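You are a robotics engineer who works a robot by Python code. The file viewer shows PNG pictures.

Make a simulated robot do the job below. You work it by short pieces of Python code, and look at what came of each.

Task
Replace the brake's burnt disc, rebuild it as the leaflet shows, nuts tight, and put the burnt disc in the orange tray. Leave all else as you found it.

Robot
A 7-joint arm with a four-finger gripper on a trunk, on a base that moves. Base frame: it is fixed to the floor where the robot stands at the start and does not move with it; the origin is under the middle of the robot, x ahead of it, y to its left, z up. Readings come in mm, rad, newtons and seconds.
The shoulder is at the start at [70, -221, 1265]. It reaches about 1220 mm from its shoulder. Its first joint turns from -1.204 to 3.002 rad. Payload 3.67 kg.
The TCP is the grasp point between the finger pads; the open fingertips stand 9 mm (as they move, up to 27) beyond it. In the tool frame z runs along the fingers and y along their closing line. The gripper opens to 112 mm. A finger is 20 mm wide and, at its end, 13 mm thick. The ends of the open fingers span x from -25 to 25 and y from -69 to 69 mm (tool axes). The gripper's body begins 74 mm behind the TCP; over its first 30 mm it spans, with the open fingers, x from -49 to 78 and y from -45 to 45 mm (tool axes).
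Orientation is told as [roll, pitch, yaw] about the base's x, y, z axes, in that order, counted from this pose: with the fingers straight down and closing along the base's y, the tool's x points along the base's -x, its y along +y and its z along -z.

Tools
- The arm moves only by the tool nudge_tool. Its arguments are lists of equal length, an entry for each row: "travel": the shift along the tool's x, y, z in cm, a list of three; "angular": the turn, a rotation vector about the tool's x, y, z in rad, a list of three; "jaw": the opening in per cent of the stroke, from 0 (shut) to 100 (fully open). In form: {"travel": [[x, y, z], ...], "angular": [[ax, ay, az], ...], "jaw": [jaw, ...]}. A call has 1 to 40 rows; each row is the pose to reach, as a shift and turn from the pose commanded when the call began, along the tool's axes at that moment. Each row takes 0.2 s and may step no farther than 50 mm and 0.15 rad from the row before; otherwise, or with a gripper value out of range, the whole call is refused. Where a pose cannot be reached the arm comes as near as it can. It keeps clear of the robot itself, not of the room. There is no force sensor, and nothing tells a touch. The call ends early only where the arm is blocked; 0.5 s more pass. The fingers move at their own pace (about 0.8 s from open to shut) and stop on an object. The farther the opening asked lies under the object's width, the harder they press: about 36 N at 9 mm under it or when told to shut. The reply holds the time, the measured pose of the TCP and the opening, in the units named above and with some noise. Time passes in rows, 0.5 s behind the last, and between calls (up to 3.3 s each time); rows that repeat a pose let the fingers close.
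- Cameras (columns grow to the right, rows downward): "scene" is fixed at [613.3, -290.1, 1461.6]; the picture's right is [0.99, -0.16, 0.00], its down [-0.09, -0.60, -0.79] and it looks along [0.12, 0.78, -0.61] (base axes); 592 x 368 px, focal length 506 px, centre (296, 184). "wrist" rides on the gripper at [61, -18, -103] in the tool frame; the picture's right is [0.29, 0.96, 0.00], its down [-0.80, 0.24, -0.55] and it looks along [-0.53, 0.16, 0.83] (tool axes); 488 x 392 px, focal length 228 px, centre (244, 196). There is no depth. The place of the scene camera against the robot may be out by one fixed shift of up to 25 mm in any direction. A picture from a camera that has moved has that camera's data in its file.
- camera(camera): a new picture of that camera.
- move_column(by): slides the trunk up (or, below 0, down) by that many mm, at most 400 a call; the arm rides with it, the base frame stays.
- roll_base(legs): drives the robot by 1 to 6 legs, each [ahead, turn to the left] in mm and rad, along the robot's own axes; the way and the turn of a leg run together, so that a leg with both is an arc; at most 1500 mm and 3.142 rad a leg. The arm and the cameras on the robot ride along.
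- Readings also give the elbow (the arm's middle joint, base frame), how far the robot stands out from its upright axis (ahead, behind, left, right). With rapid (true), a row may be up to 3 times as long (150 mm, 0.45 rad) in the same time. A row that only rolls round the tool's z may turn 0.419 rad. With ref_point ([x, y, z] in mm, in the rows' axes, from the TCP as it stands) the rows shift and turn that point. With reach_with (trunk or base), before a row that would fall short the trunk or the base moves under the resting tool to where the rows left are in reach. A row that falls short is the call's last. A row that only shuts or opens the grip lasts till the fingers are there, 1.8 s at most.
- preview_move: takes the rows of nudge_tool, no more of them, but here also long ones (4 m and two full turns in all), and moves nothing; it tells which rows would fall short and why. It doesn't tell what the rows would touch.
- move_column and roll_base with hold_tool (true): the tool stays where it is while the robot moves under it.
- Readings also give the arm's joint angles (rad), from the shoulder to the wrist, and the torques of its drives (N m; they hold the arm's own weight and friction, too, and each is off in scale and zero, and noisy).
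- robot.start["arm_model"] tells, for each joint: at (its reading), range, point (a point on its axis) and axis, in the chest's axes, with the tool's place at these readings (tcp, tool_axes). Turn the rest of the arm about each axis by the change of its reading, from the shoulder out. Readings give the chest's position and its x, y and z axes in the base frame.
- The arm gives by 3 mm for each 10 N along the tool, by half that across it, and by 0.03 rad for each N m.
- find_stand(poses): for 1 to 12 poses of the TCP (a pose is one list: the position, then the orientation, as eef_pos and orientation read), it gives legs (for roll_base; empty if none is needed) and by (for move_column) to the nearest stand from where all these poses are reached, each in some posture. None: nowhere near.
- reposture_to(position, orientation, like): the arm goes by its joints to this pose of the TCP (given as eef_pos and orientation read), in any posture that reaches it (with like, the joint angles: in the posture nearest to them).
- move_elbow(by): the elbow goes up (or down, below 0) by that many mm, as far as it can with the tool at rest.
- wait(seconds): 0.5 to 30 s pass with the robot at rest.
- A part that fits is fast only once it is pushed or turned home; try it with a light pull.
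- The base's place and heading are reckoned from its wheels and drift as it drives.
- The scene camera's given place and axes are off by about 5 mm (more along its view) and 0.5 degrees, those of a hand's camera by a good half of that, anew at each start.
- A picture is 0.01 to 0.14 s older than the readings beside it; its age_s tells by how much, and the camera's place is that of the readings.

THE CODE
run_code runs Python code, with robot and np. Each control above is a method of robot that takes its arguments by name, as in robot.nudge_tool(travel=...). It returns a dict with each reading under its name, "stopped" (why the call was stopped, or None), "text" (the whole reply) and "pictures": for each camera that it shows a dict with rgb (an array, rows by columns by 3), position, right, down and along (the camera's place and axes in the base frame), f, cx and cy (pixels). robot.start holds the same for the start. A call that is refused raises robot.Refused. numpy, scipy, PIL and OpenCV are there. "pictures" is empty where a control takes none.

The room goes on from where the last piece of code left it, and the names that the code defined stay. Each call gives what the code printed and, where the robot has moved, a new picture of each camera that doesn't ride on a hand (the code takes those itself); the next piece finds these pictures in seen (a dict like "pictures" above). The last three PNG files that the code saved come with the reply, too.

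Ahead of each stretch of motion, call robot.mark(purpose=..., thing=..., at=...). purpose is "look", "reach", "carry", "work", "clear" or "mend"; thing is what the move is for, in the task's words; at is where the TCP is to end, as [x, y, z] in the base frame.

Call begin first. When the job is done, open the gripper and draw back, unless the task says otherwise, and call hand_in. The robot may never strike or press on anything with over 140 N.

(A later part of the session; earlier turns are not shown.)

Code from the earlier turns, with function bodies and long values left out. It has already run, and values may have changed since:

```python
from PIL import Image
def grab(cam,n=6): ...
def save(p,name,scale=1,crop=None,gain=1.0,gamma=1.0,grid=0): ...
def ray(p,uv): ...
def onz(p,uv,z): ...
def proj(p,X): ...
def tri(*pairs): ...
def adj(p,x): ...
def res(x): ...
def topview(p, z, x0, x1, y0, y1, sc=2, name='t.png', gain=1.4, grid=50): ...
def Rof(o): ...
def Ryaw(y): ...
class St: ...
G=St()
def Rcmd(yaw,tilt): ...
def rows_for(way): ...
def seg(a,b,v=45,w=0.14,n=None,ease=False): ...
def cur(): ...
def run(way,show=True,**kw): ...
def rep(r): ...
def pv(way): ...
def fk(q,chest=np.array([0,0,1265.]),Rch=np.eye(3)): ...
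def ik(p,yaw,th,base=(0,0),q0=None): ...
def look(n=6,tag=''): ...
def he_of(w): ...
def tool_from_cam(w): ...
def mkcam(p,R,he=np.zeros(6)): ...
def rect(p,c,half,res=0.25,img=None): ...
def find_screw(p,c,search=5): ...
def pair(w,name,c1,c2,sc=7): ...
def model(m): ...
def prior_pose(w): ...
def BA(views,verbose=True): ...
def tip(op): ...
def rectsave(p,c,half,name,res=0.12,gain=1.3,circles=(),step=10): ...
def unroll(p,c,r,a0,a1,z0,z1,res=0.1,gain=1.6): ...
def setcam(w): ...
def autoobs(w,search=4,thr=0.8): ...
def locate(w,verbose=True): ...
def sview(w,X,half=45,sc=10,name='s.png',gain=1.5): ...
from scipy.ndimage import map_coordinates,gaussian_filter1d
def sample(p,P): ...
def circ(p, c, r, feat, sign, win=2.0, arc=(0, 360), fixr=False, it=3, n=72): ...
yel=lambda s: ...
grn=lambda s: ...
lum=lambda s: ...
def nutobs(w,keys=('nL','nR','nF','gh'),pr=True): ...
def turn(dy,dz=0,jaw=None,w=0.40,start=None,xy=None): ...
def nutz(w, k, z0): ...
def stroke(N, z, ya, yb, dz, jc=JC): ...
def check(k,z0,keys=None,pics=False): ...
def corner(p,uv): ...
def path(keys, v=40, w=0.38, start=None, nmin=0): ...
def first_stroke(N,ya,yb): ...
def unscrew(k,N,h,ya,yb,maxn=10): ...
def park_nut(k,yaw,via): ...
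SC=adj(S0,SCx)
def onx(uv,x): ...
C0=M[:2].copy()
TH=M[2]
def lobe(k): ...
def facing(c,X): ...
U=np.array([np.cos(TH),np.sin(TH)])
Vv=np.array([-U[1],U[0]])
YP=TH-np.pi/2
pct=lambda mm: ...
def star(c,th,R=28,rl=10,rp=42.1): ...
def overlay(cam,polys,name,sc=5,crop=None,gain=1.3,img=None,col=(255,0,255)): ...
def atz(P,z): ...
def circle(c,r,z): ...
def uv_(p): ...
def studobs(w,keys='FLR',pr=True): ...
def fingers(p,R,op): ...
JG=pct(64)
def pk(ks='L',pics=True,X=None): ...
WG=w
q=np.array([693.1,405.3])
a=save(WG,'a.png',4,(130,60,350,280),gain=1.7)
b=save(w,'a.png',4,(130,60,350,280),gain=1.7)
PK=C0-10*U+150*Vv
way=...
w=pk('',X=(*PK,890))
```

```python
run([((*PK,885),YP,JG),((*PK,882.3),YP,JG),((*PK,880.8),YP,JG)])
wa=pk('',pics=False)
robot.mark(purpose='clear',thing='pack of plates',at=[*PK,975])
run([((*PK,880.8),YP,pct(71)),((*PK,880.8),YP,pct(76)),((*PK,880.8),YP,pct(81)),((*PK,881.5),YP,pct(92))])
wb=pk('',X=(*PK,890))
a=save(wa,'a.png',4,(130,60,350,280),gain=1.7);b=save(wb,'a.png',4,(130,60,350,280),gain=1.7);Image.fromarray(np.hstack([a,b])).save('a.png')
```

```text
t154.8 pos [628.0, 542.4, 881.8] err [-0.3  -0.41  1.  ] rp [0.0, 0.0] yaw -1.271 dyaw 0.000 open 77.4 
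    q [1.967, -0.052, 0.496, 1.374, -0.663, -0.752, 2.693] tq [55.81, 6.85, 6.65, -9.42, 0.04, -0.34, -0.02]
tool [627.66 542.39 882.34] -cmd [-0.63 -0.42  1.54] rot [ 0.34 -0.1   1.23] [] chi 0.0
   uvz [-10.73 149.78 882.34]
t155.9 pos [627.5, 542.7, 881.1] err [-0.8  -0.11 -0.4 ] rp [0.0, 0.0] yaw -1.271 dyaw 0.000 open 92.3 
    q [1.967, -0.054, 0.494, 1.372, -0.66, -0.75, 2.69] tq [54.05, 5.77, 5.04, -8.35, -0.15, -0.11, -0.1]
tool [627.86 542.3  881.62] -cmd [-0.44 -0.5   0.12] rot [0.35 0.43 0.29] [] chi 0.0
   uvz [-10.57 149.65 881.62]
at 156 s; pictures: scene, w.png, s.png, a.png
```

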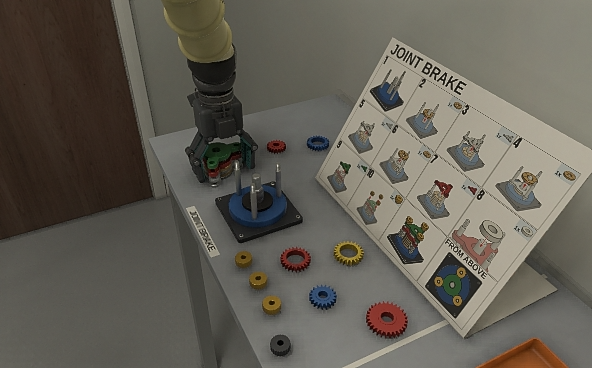

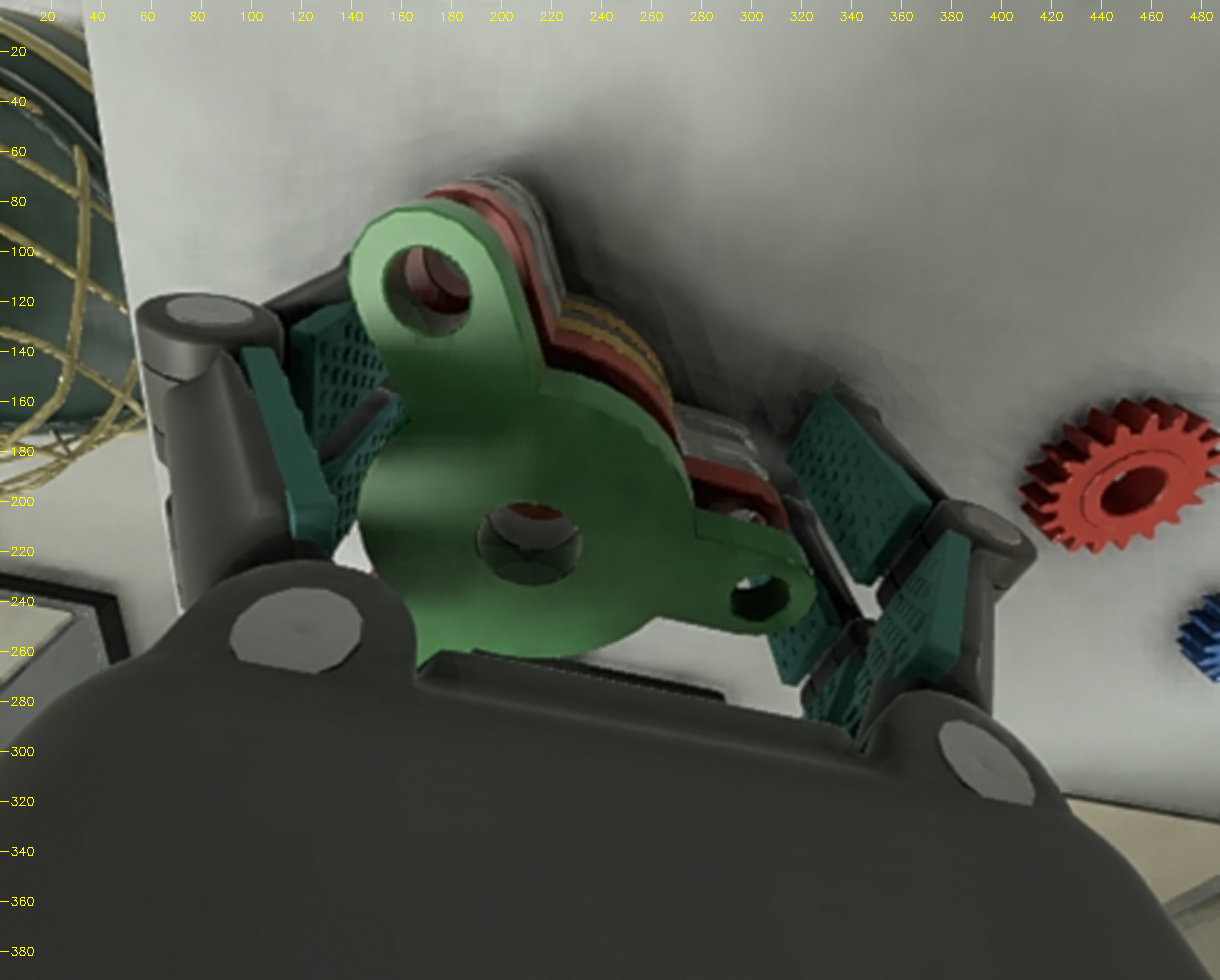

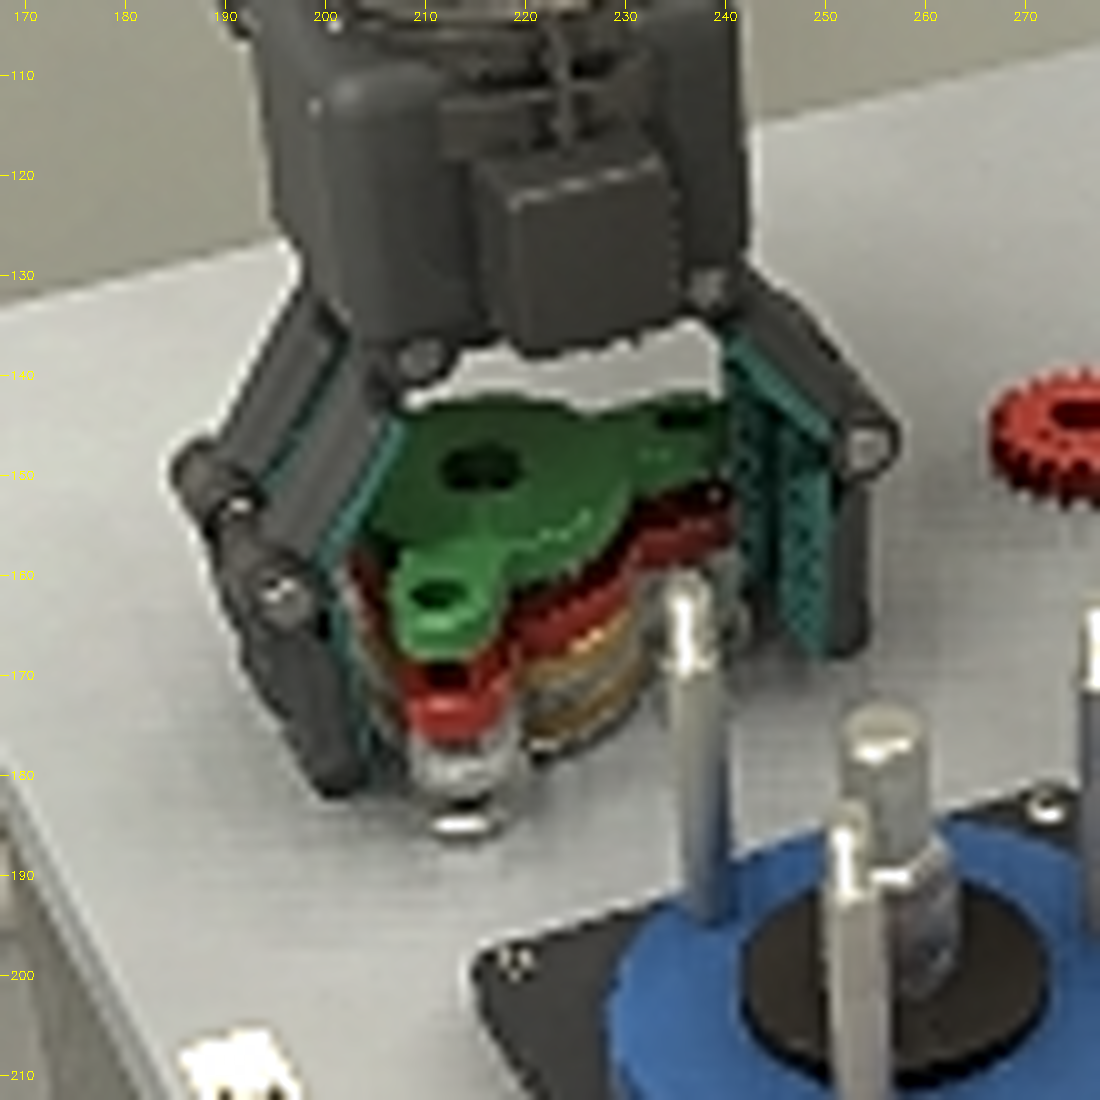

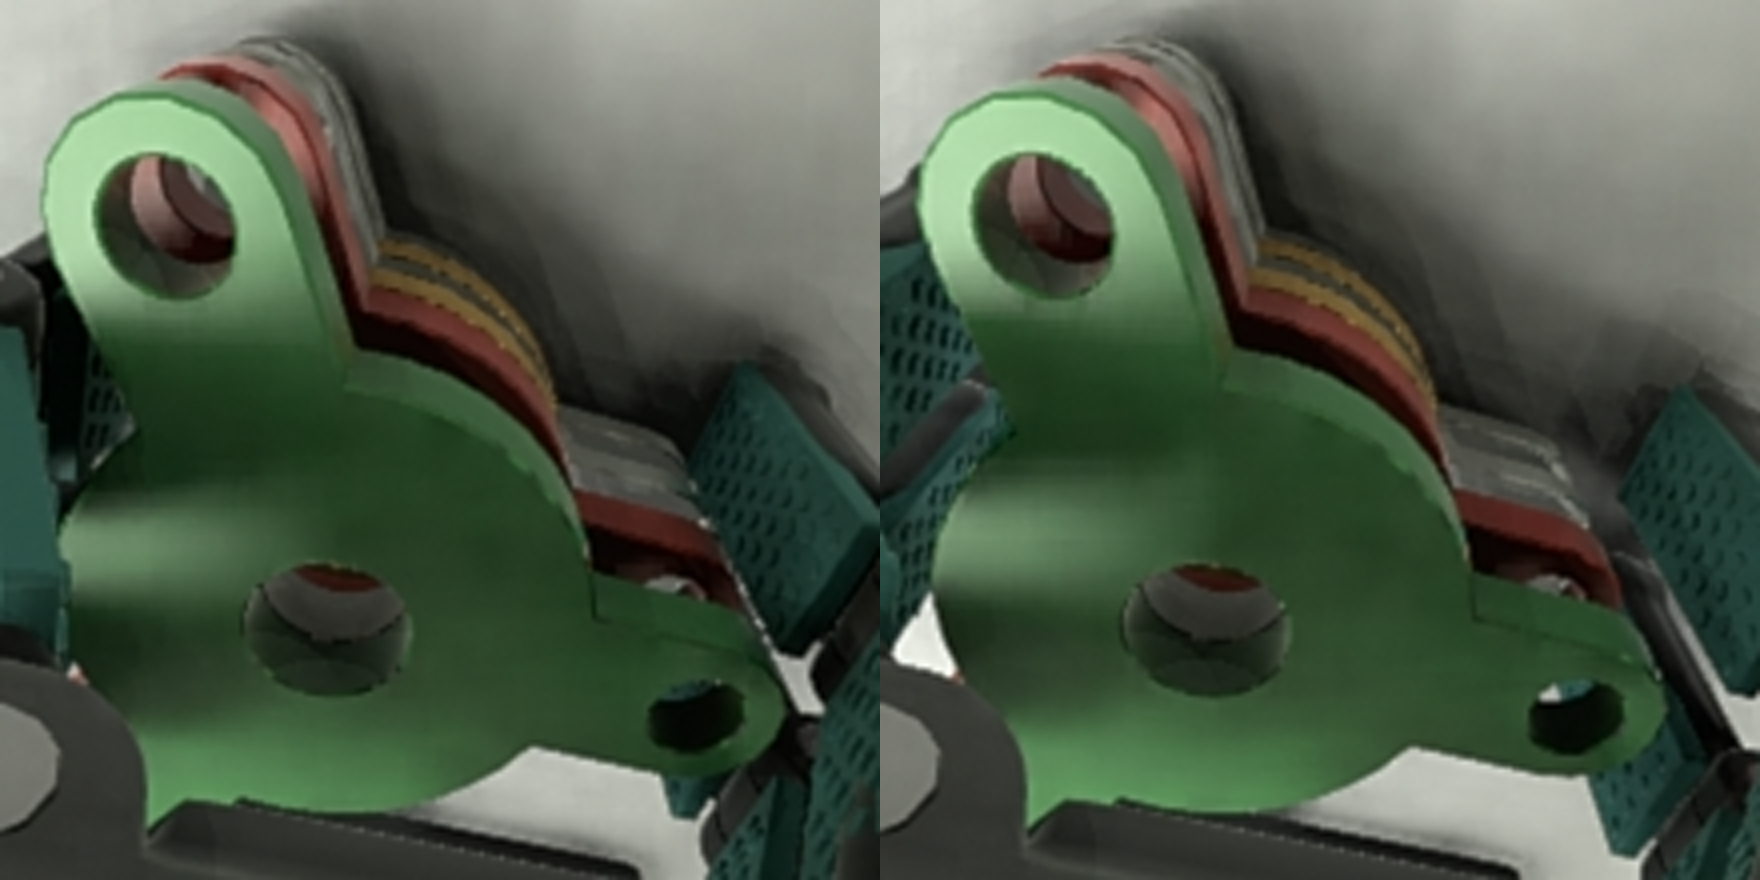

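```python
PACKREF=wb
YD=TH;DP=C0+15*U
robot.mark(purpose='reach',thing='burnt disc',at=[*DP,910])
way=[((*PK,892),YP,pct(92)),((*PK,915),YP,pct(92))]
way+=path([((*PK,950),YP,pct(92)),((*(PK*.75+DP*.25),995),YP+0.3,pct(85)),((*DP,1000),YD,pct(68))],start=way[-1],w=0.135)
run(way)
w=pk('FLR',X=(*C0,930))
save(w,'a.png',9,(180,70,310,200),gain=1.6);
```

```text
t160.1 pos [696.9, 406.3, 999.9] err [ 0.46 -0.56 -0.1 ] rp [-0.001, -0.002] yaw 0.299 dyaw -0.002 open 68.1 
    q [2.075, 0.375, 0.717, 1.627, -1.04, -0.967, 1.229] tq [50.39, -2.08, 11.75, -7.01, -0.17, -0.21, 0.06]
tool [ 695.69  406.89 1000.58] -cmd [-0.75  0.03  0.58] rot [ 0.47 -3.85 -1.34] ['s0', 's1', 's3', 'tF', 'tL', 'tR'] chi 25.4
   uvz [  14.3     0.25 1000.58]
at 160 s; pictures: scene, w.png, s.png, a.png
```

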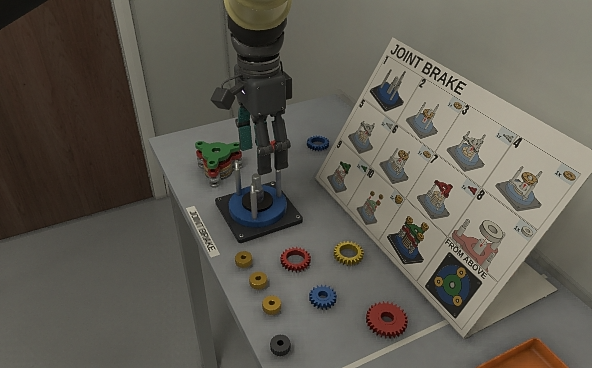

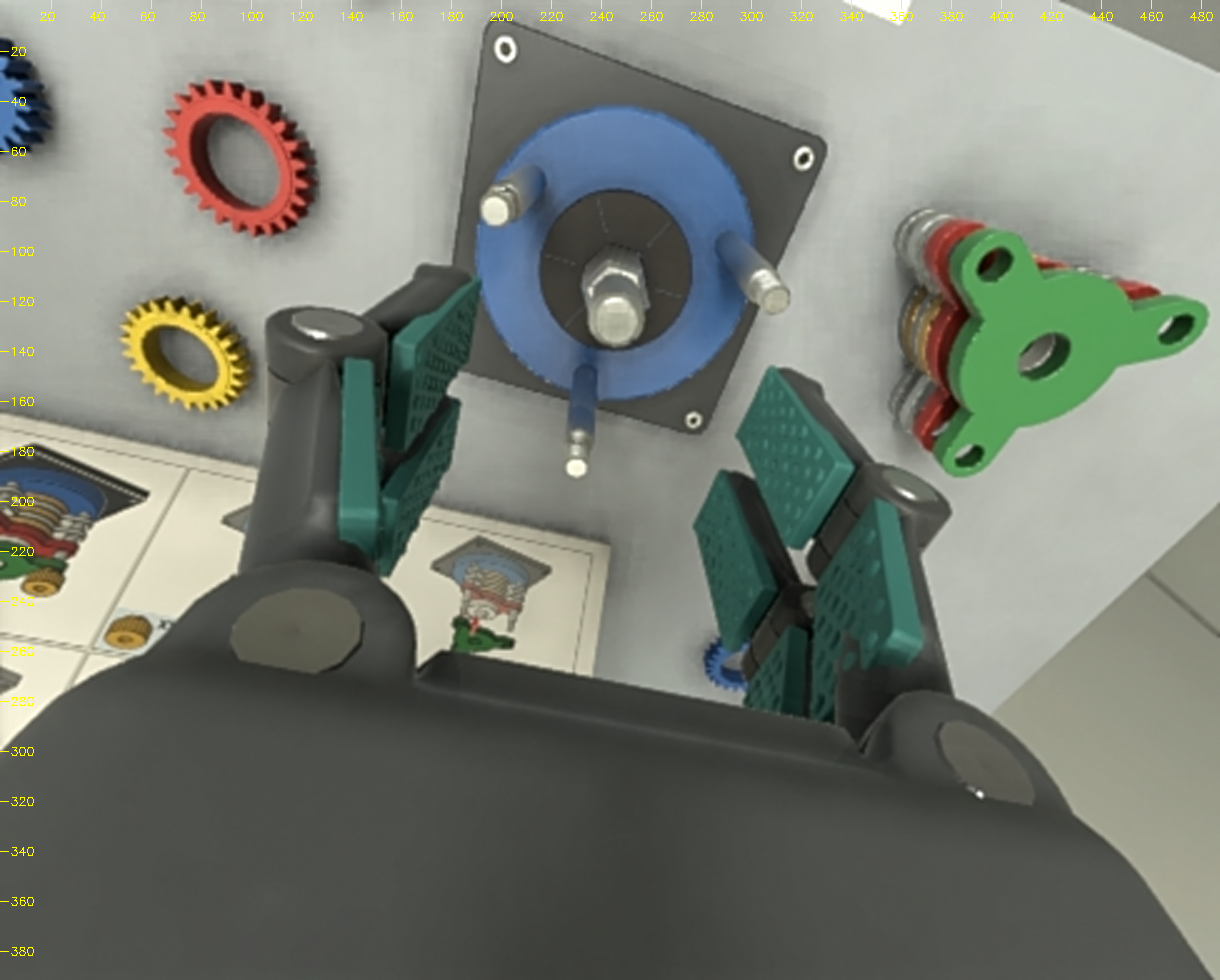

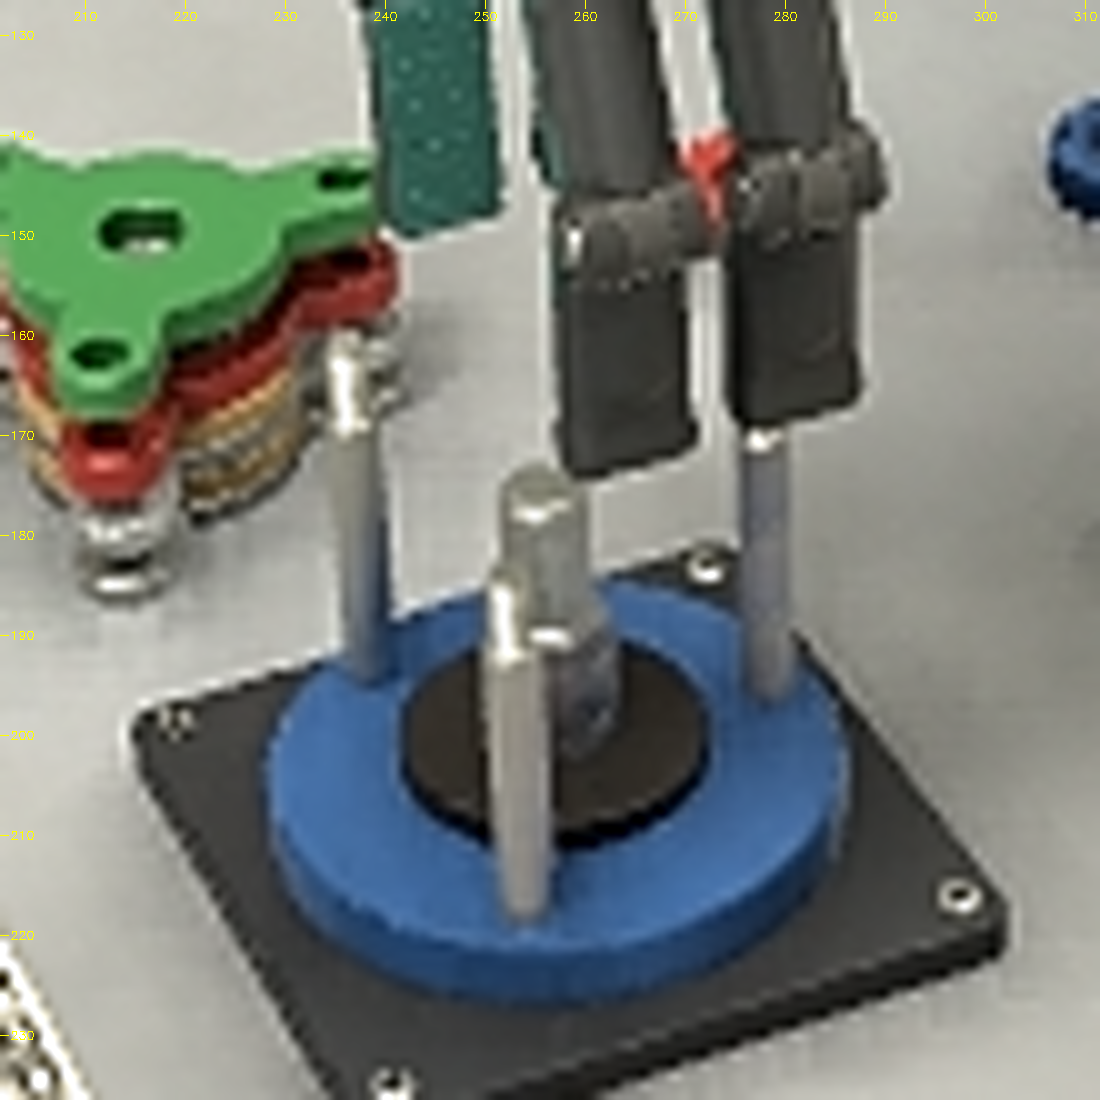

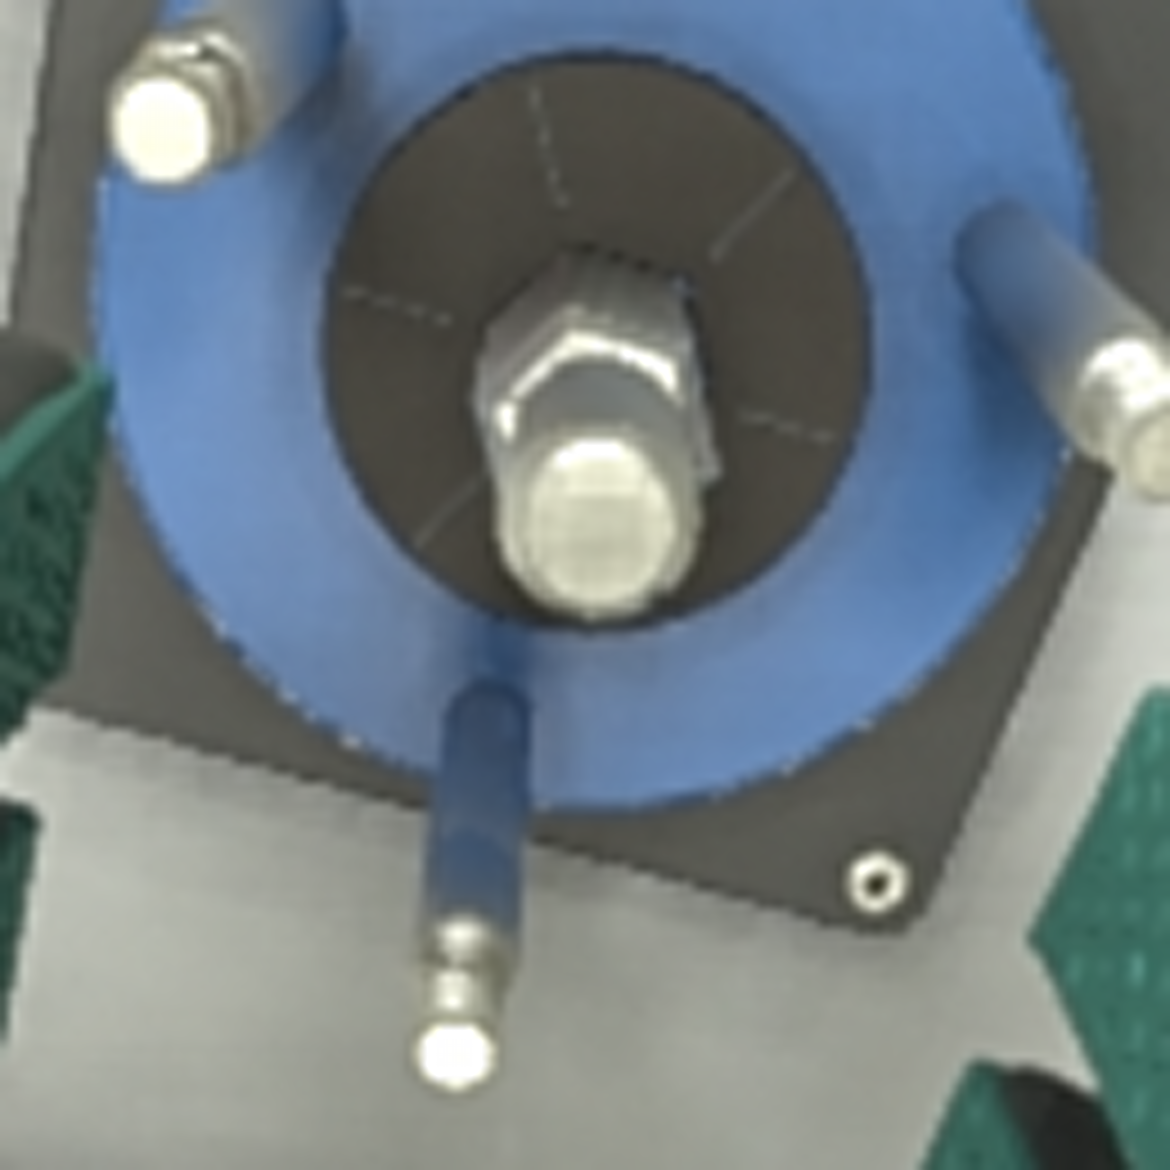

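```python
def hexa(c,r,a0,z): t=a0+np.arange(6)*np.pi/3;return np.c_[c[0]+r*np.cos(t),c[1]+r*np.sin(t),np.full(6,z)]
def grooves(cam,c,r0=15,r1=25,sign=1):
    aa=np.radians(np.arange(0,360,0.5));rr=np.arange(r0,r1,0.25)
    P=np.stack([c[0]+np.outer(np.cos(aa),rr),c[1]+np.outer(np.sin(aa),rr),np.full((len(aa),len(rr)),c[2])],-1)
    s,ok=sample(cam,P);g=np.median(s.mean(-1),1)*.5+s.mean((1,2))*.5
    h=sign*(gaussian_filter1d(g,1.5,mode='wrap')-gaussian_filter1d(g,8,mode='wrap'));H=h.reshape(6,120)
    k=np.median(H,0).argmax();out=[]
    for i in range(6):
        idx=(i*120+k+np.arange(-8,9))%720;j=idx[h[idx].argmax()];out.append((float((j*.5-i*60+30-k*.5)%60-30+k*.5),round(float(h[j]),1)))
    return k*.5,out
WH=w;print(grooves(w['cam'],(*C0,890.3)),np.degrees(TH))
blu=lambda s:s[...,2]-s[...,0]
print(circ(w['cam'],(*C0,890.3),28,blu,1,arc=(-70,110)))
HX=np.radians(grooves(w['cam'],(*C0,890.3))[0])
overlay(w['cam'],[hexa(C0,12.1,HX,890.3),hexa(C0,11.5,HX,916),circle(C0,28,890.3),circle(C0,7,942)],'a.png',12,(205,65,290,150),gain=1.8)
run(path([((*DP,970),YD,pct(68)),((*DP,912),YD,pct(68))],v=22))
w=pk('LR',X=(*C0,910));print(grooves(w['cam'],(*C0,890.3)))
```

```text
(np.float64(47.0), [(51.0, 1.4), (48.0, 4.3), (48.0, 3.5), (46.5, 3.4), (46.0, 3.7), (46.0, 3.0)]) 17.158429225013464
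(array([681.82, 402.33, 890.3 ]), np.float64(27.572414585680725), 1.0)
t161.8 pos [695.4, 407.2, 913.3] err [-1.04  0.34  1.3 ] rp [-0.002, -0.001] yaw 0.299 dyaw -0.004 open 68.1 
    q [1.97, 0.339, 0.67, 1.597, -1.094, -0.862, 1.257] tq [52.99, -0.2, 11.25, -5.73, -0.21, -0.14, 0.11]
tool [695.33 406.44 913.09] -cmd [-1.11 -0.41  1.09] rot [-0.29 -1.43 -3.43] ['s0', 'tR'] chi 1.5
   uvz [ 13.82  -0.07 913.09]
(np.float64(47.0), [(43.0, 1.9), (48.5, 3.6), (48.5, 6.4), (47.0, 7.1), (46.0, 5.0), (46.0, 2.9)])
at 162 s; pictures: scene, a.png, w.png, s.png
```

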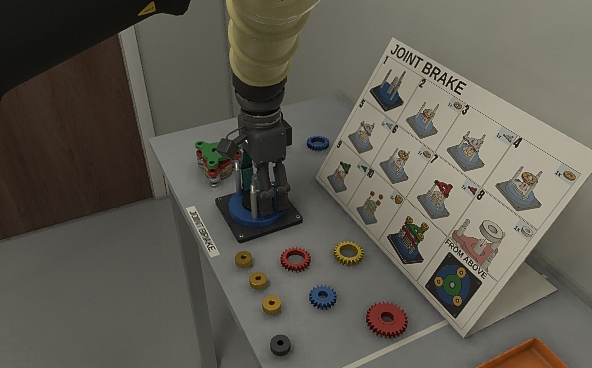

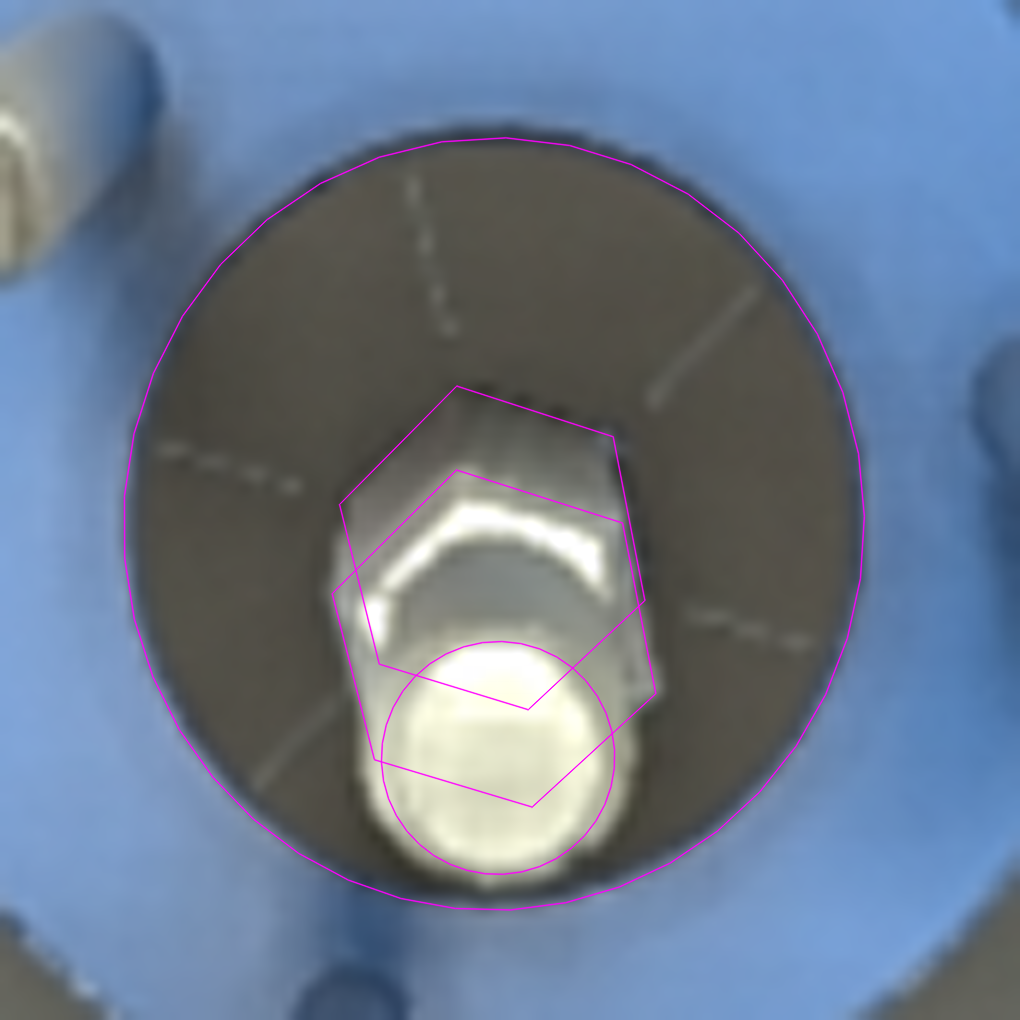

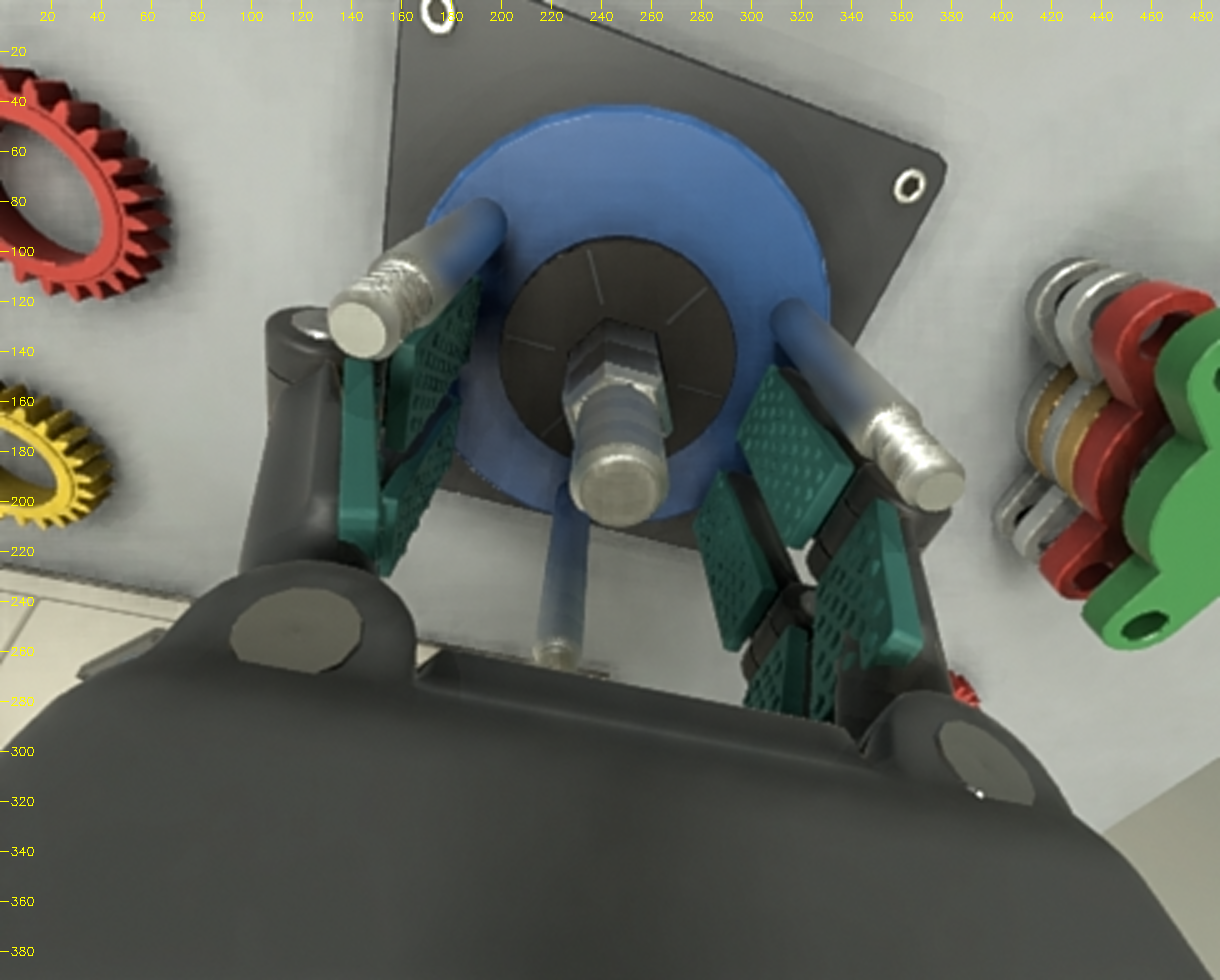

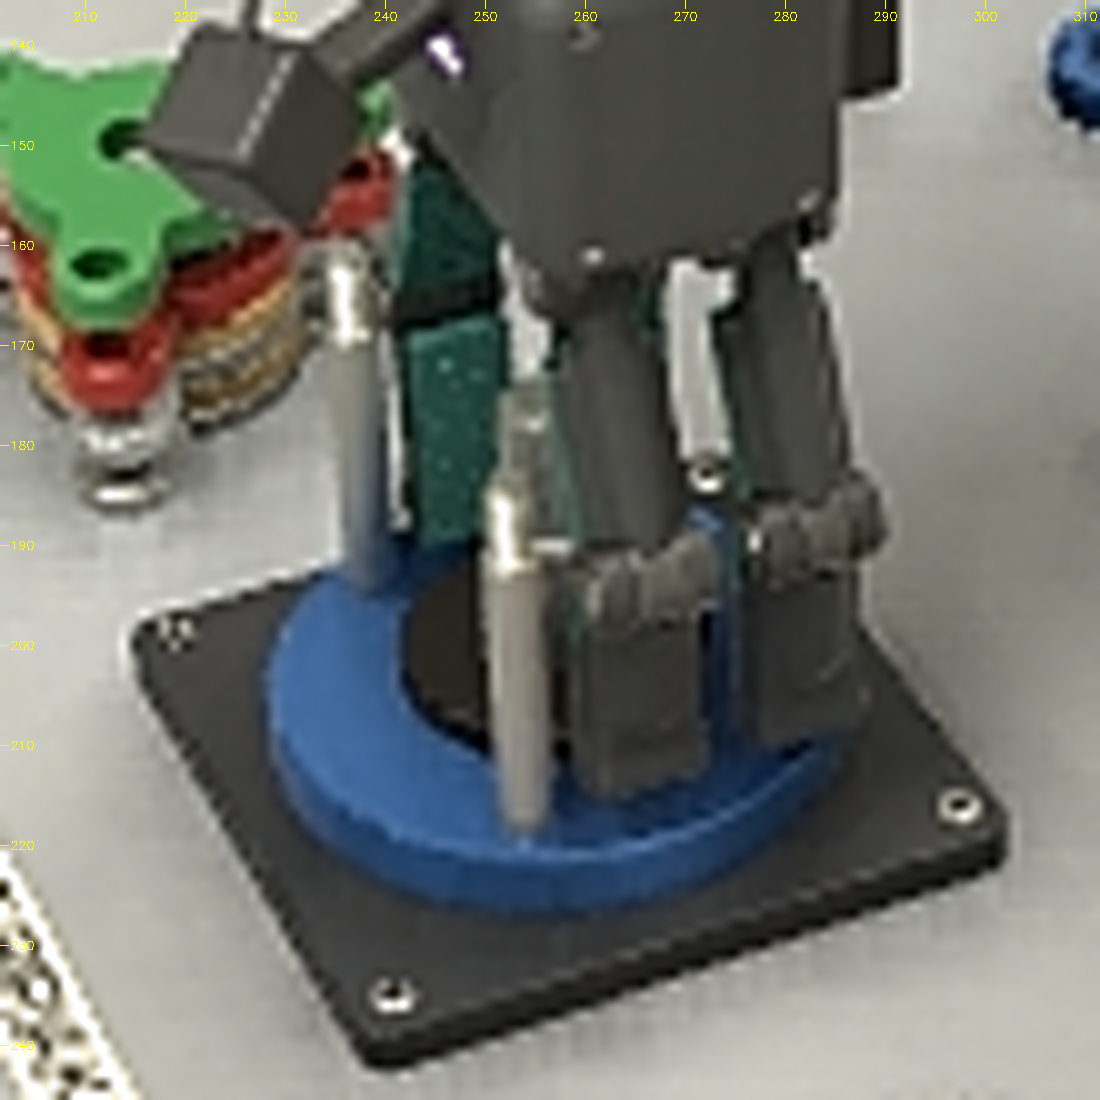

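```python
HX=TH+np.radians(30)
JD=pct(42)
p=G.p+np.r_[0.8*U,-3.2]
run([(p,YD,pct(64)),(p,YD,pct(60)),(p,YD,JD)])
w=pk('LR',pics=False);WD=w
robot.mark(purpose='carry',thing='burnt disc',at=[960,-20,920])
q=DP+0.0*U
run([((*q,z),YD,JD) for z in (912,918,928)])
w=pk('LR',X=(*C0,910));print(grooves(w['cam'],(*C0,890.3+w['tool'][0][2]-WD['tool'][0][2])))
```

```text
t163.2 pos [698.2, 406.2, 909.1] err [ 1.   -0.89  0.3 ] rp [0.0, 0.001] yaw 0.299 dyaw -0.001 open 56.2 
    q [1.962, 0.344, 0.679, 1.592, -1.103, -0.867, 1.255] tq [50.07, -0.28, 9.3, -5.76, -0.18, -0.11, -0.06]
tool [696.68 406.48 910.3 ] -cmd [-0.53 -0.62  1.5 ] rot [ 1.27  0.21 -2.11] ['s0', 'tR'] chi 7.3
   uvz [ 15.12  -0.44 910.3 ]
t164.2 pos [697.9, 406.8, 927.8] err [ 1.46 -0.06 -0.2 ] rp [0.0, -0.001] yaw 0.299 dyaw -0.001 open 56.2 
    q [1.988, 0.347, 0.681, 1.6, -1.086, -0.881, 1.25] tq [50.85, -0.05, 11.71, -5.59, -0.16, -0.4, -0.14]
tool [696.57 406.39 928.35] -cmd [ 0.13 -0.46  0.35] rot [ 1.04 -1.5  -2.24] ['s0', 'tR'] chi 6.4
   uvz [ 14.99  -0.48 928.35]
(np.float64(48.0), [(46.0, 0.5), (48.0, 4.1), (49.5, 6.9), (49.0, 7.4), (47.0, 5.5), (46.0, 3.6)])
at 164 s; pictures: scene, w.png, s.png
```

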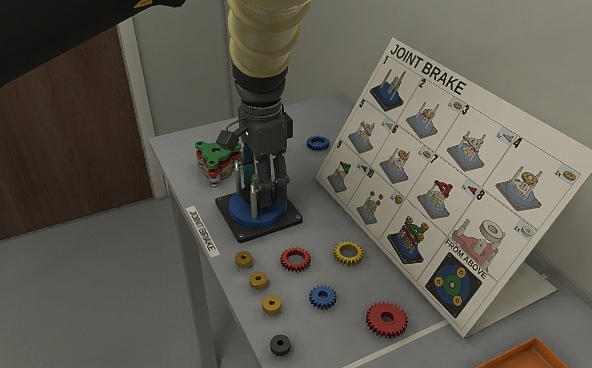

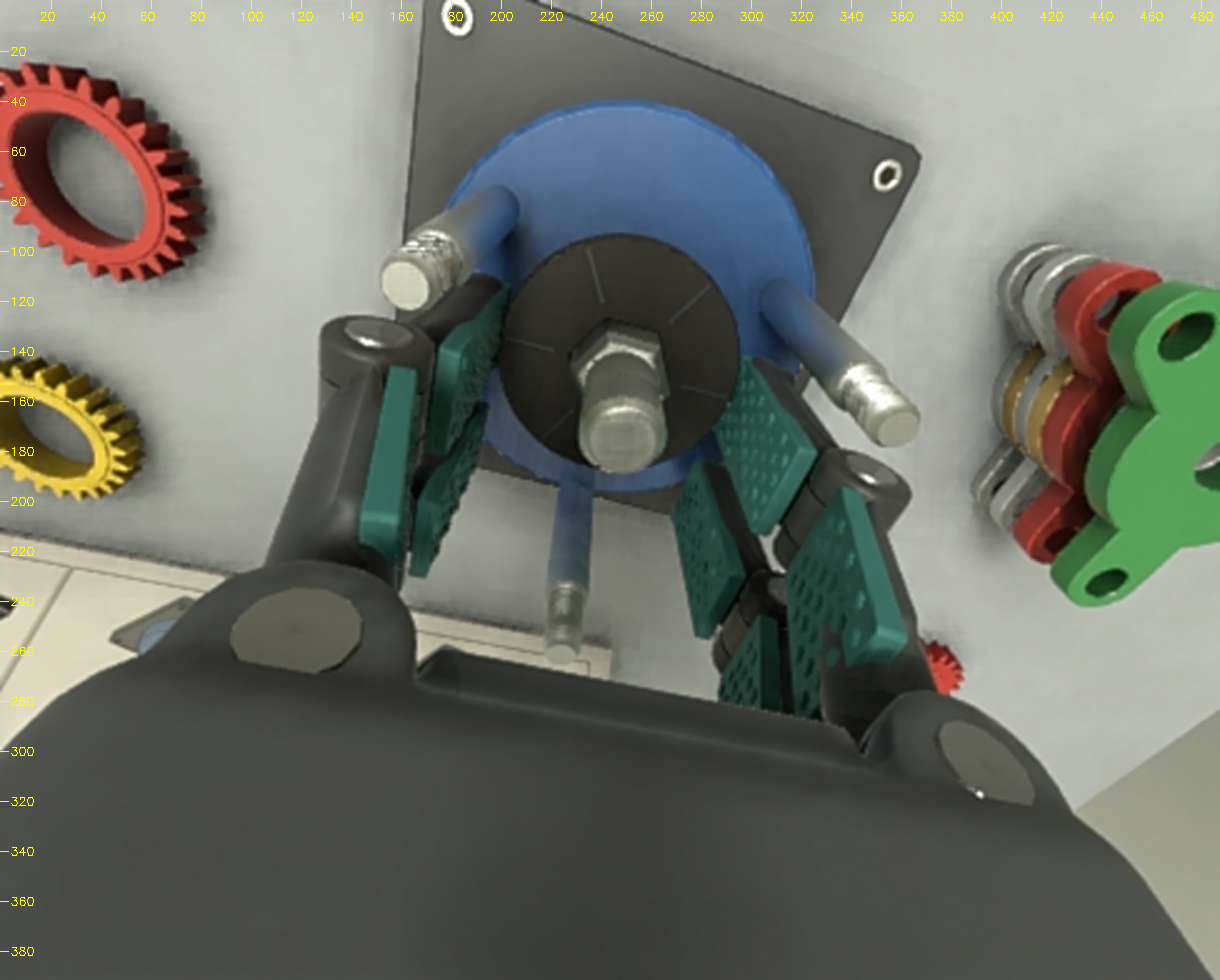

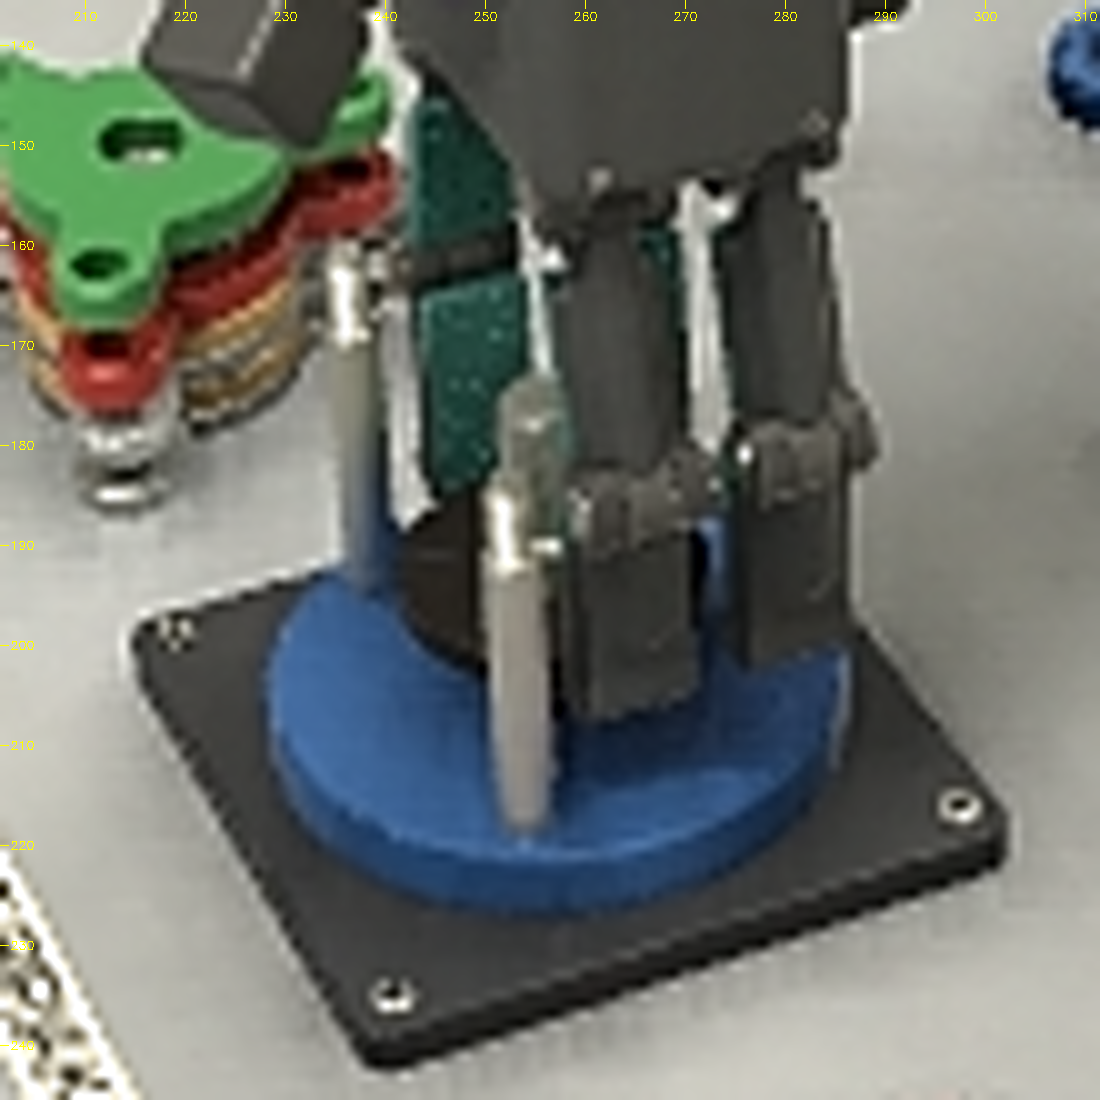

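```python
run(path([((*q,965),YD,JD),((*q,1010),YD,JD)],v=20),show=False)
w=pk('LR',pics=False);WSH=w;save(w,'a.png',9,(190,60,310,180),gain=1.6)
r=robot.move_elbow(by=-150);G.last=r;rep(r);print(r['elbow'])
run(path([((715,290,1050),0.0,JD),((770,90,1090),-0.55,JD)],v=42,w=0.13))
w=look();locate(w);print(G.last['elbow']);save(w,'w.png',2.5,gain=1.3,grid=20);
```

```text
tool [ 695.31  406.98 1010.19] -cmd [-1.13  0.12  0.19] rot [-0.64  0.16 -1.58] ['s0', 's1', 'tR'] chi 7.6
   uvz [  13.96    0.45 1010.19]
t167.4 pos [695.4, 406.6, 1010.3] err [-1.04 -0.26  0.3 ] rp [0.0, -0.001] yaw 0.299 dyaw -0.001 open 56.2 
    q [1.775, 0.569, 1.213, 1.628, -1.41, -1.318, 1.361] tq [51.14, -0.75, 16.95, -1.42, -0.2, -0.13, -0.06]
[699.9, -61.2, 1346.8]
t169.9 pos [769.7, 91.0, 1091.0] err [-0.3  1.   1. ] rp [0.003, -0.005] yaw -0.550 dyaw -0.001 open 56.2 
    q [2.019, 1.173, 1.126, 1.951, -1.429, -1.484, 1.937] tq [33.78, -12.54, 16.82, -1.72, -0.24, -0.21, -0.06]
tool [ 768.87   90.58 1090.69] -cmd [-1.13  0.58  0.69] rot [-1.   -5.07 -0.24] ['s2'] chi 1.3
[646.1, -372.7, 1347.4]
at 170 s; pictures: scene, a.png, w.png
```

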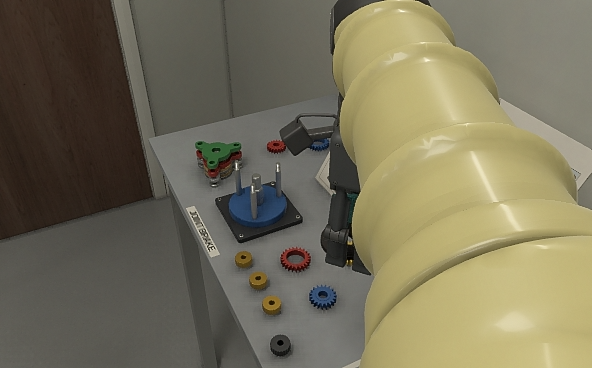

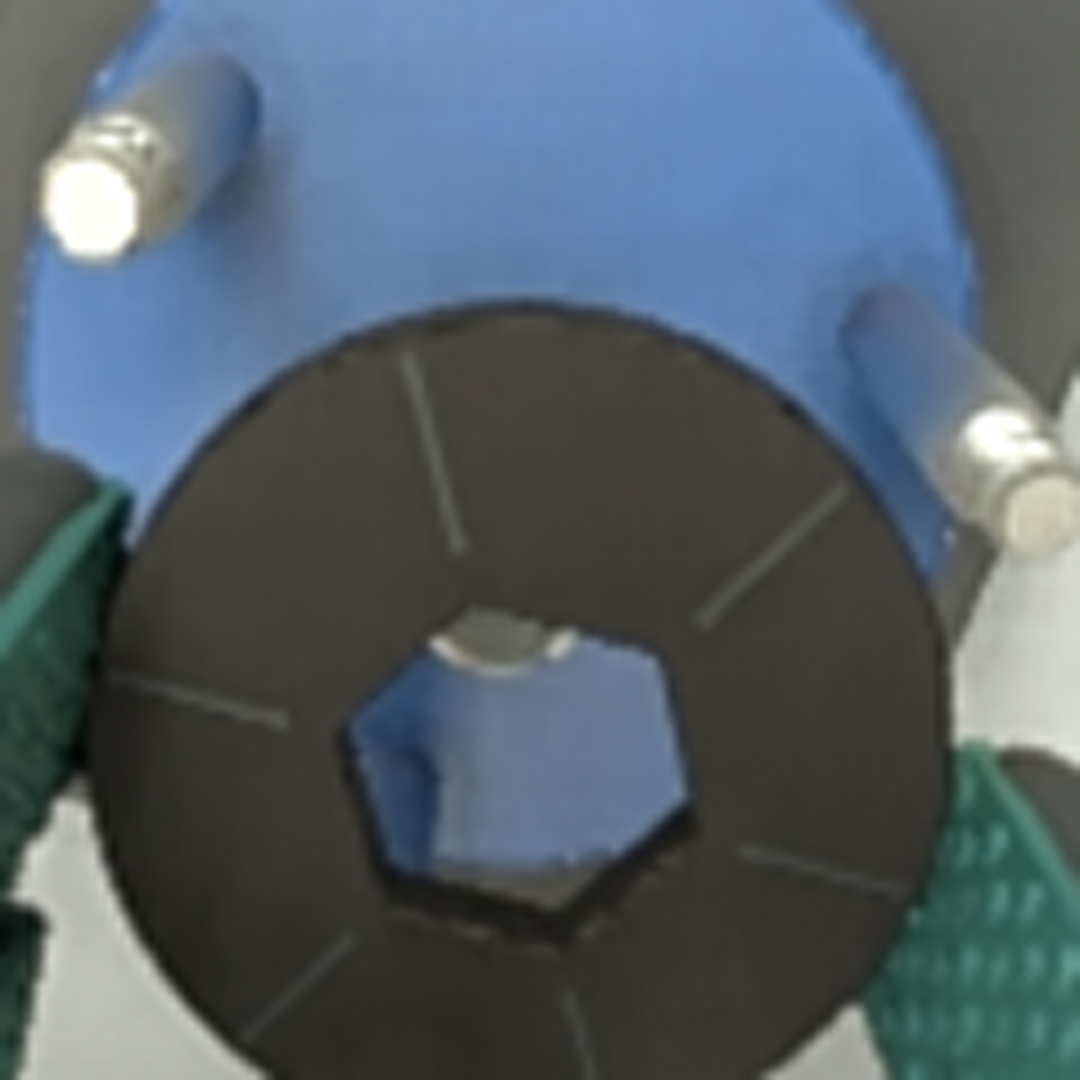

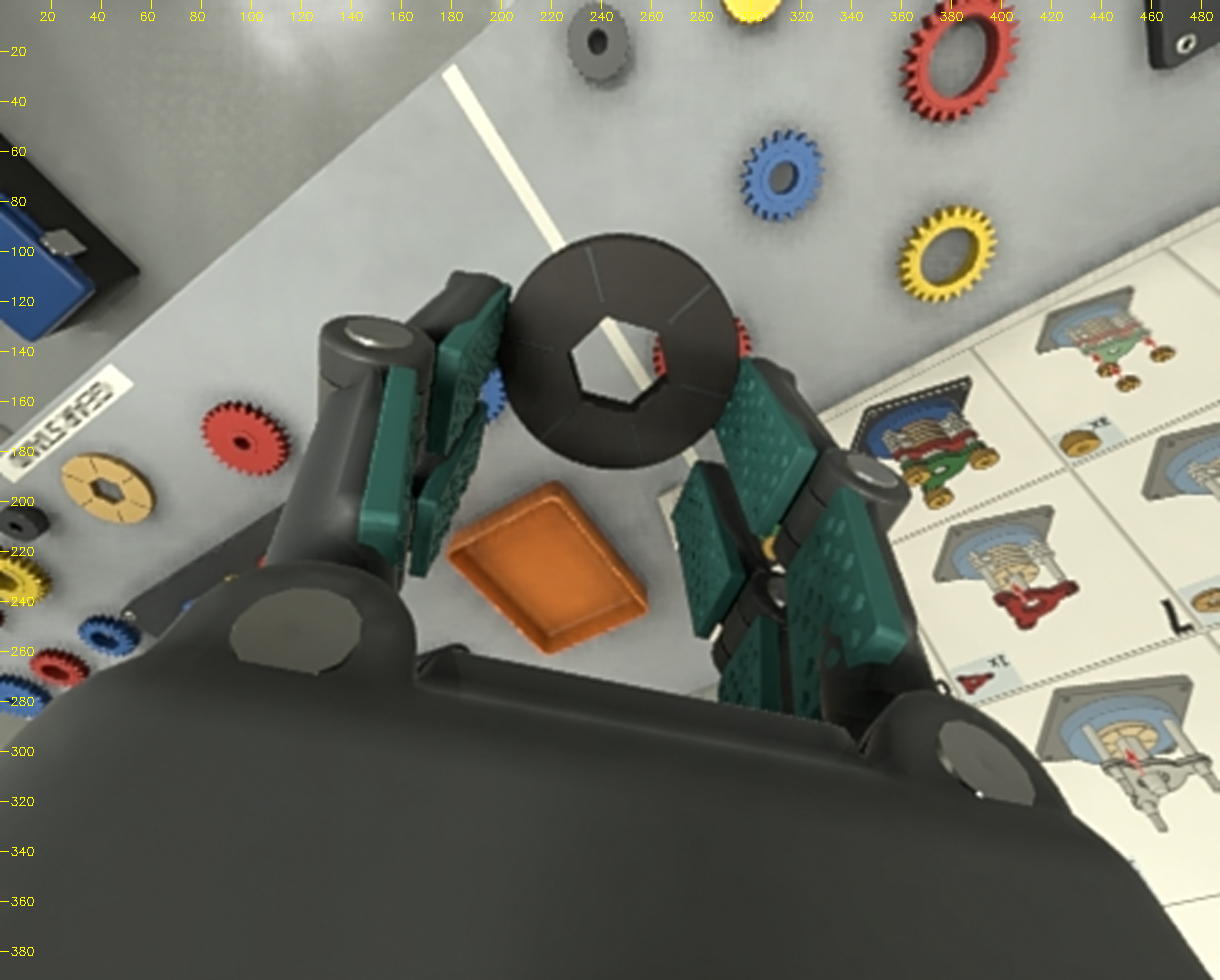

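```python
WR=w;c=w['cam']
for n,uv,z in (('disc',(43.5,195.5),866.3),('t1',(222,192),889),('t2',(179,220),889),('t3',(220,261.5),889),('t4',(259,243),889)): print(n,onz(c,uv,z))
print(tri((c,(259,243)),(SC,(535.5,337.5))))
topview(c,863,650,1200,-500,200,1.8,name='t.png');
```

```text
disc [ 829.28 -283.32  866.3 ]
t1 [888.25  24.73 889.  ]
t2 [924.23 -65.4  889.  ]
t3 [1044.5   -29.93  889.  ]
t4 [1014.14   56.88  889.  ]
(array([1020.49,   56.14,  883.8 ]), [array([0.2, 0.4]), array([-0.4,  0.5])])
at 170 s; pictures: t.png
```

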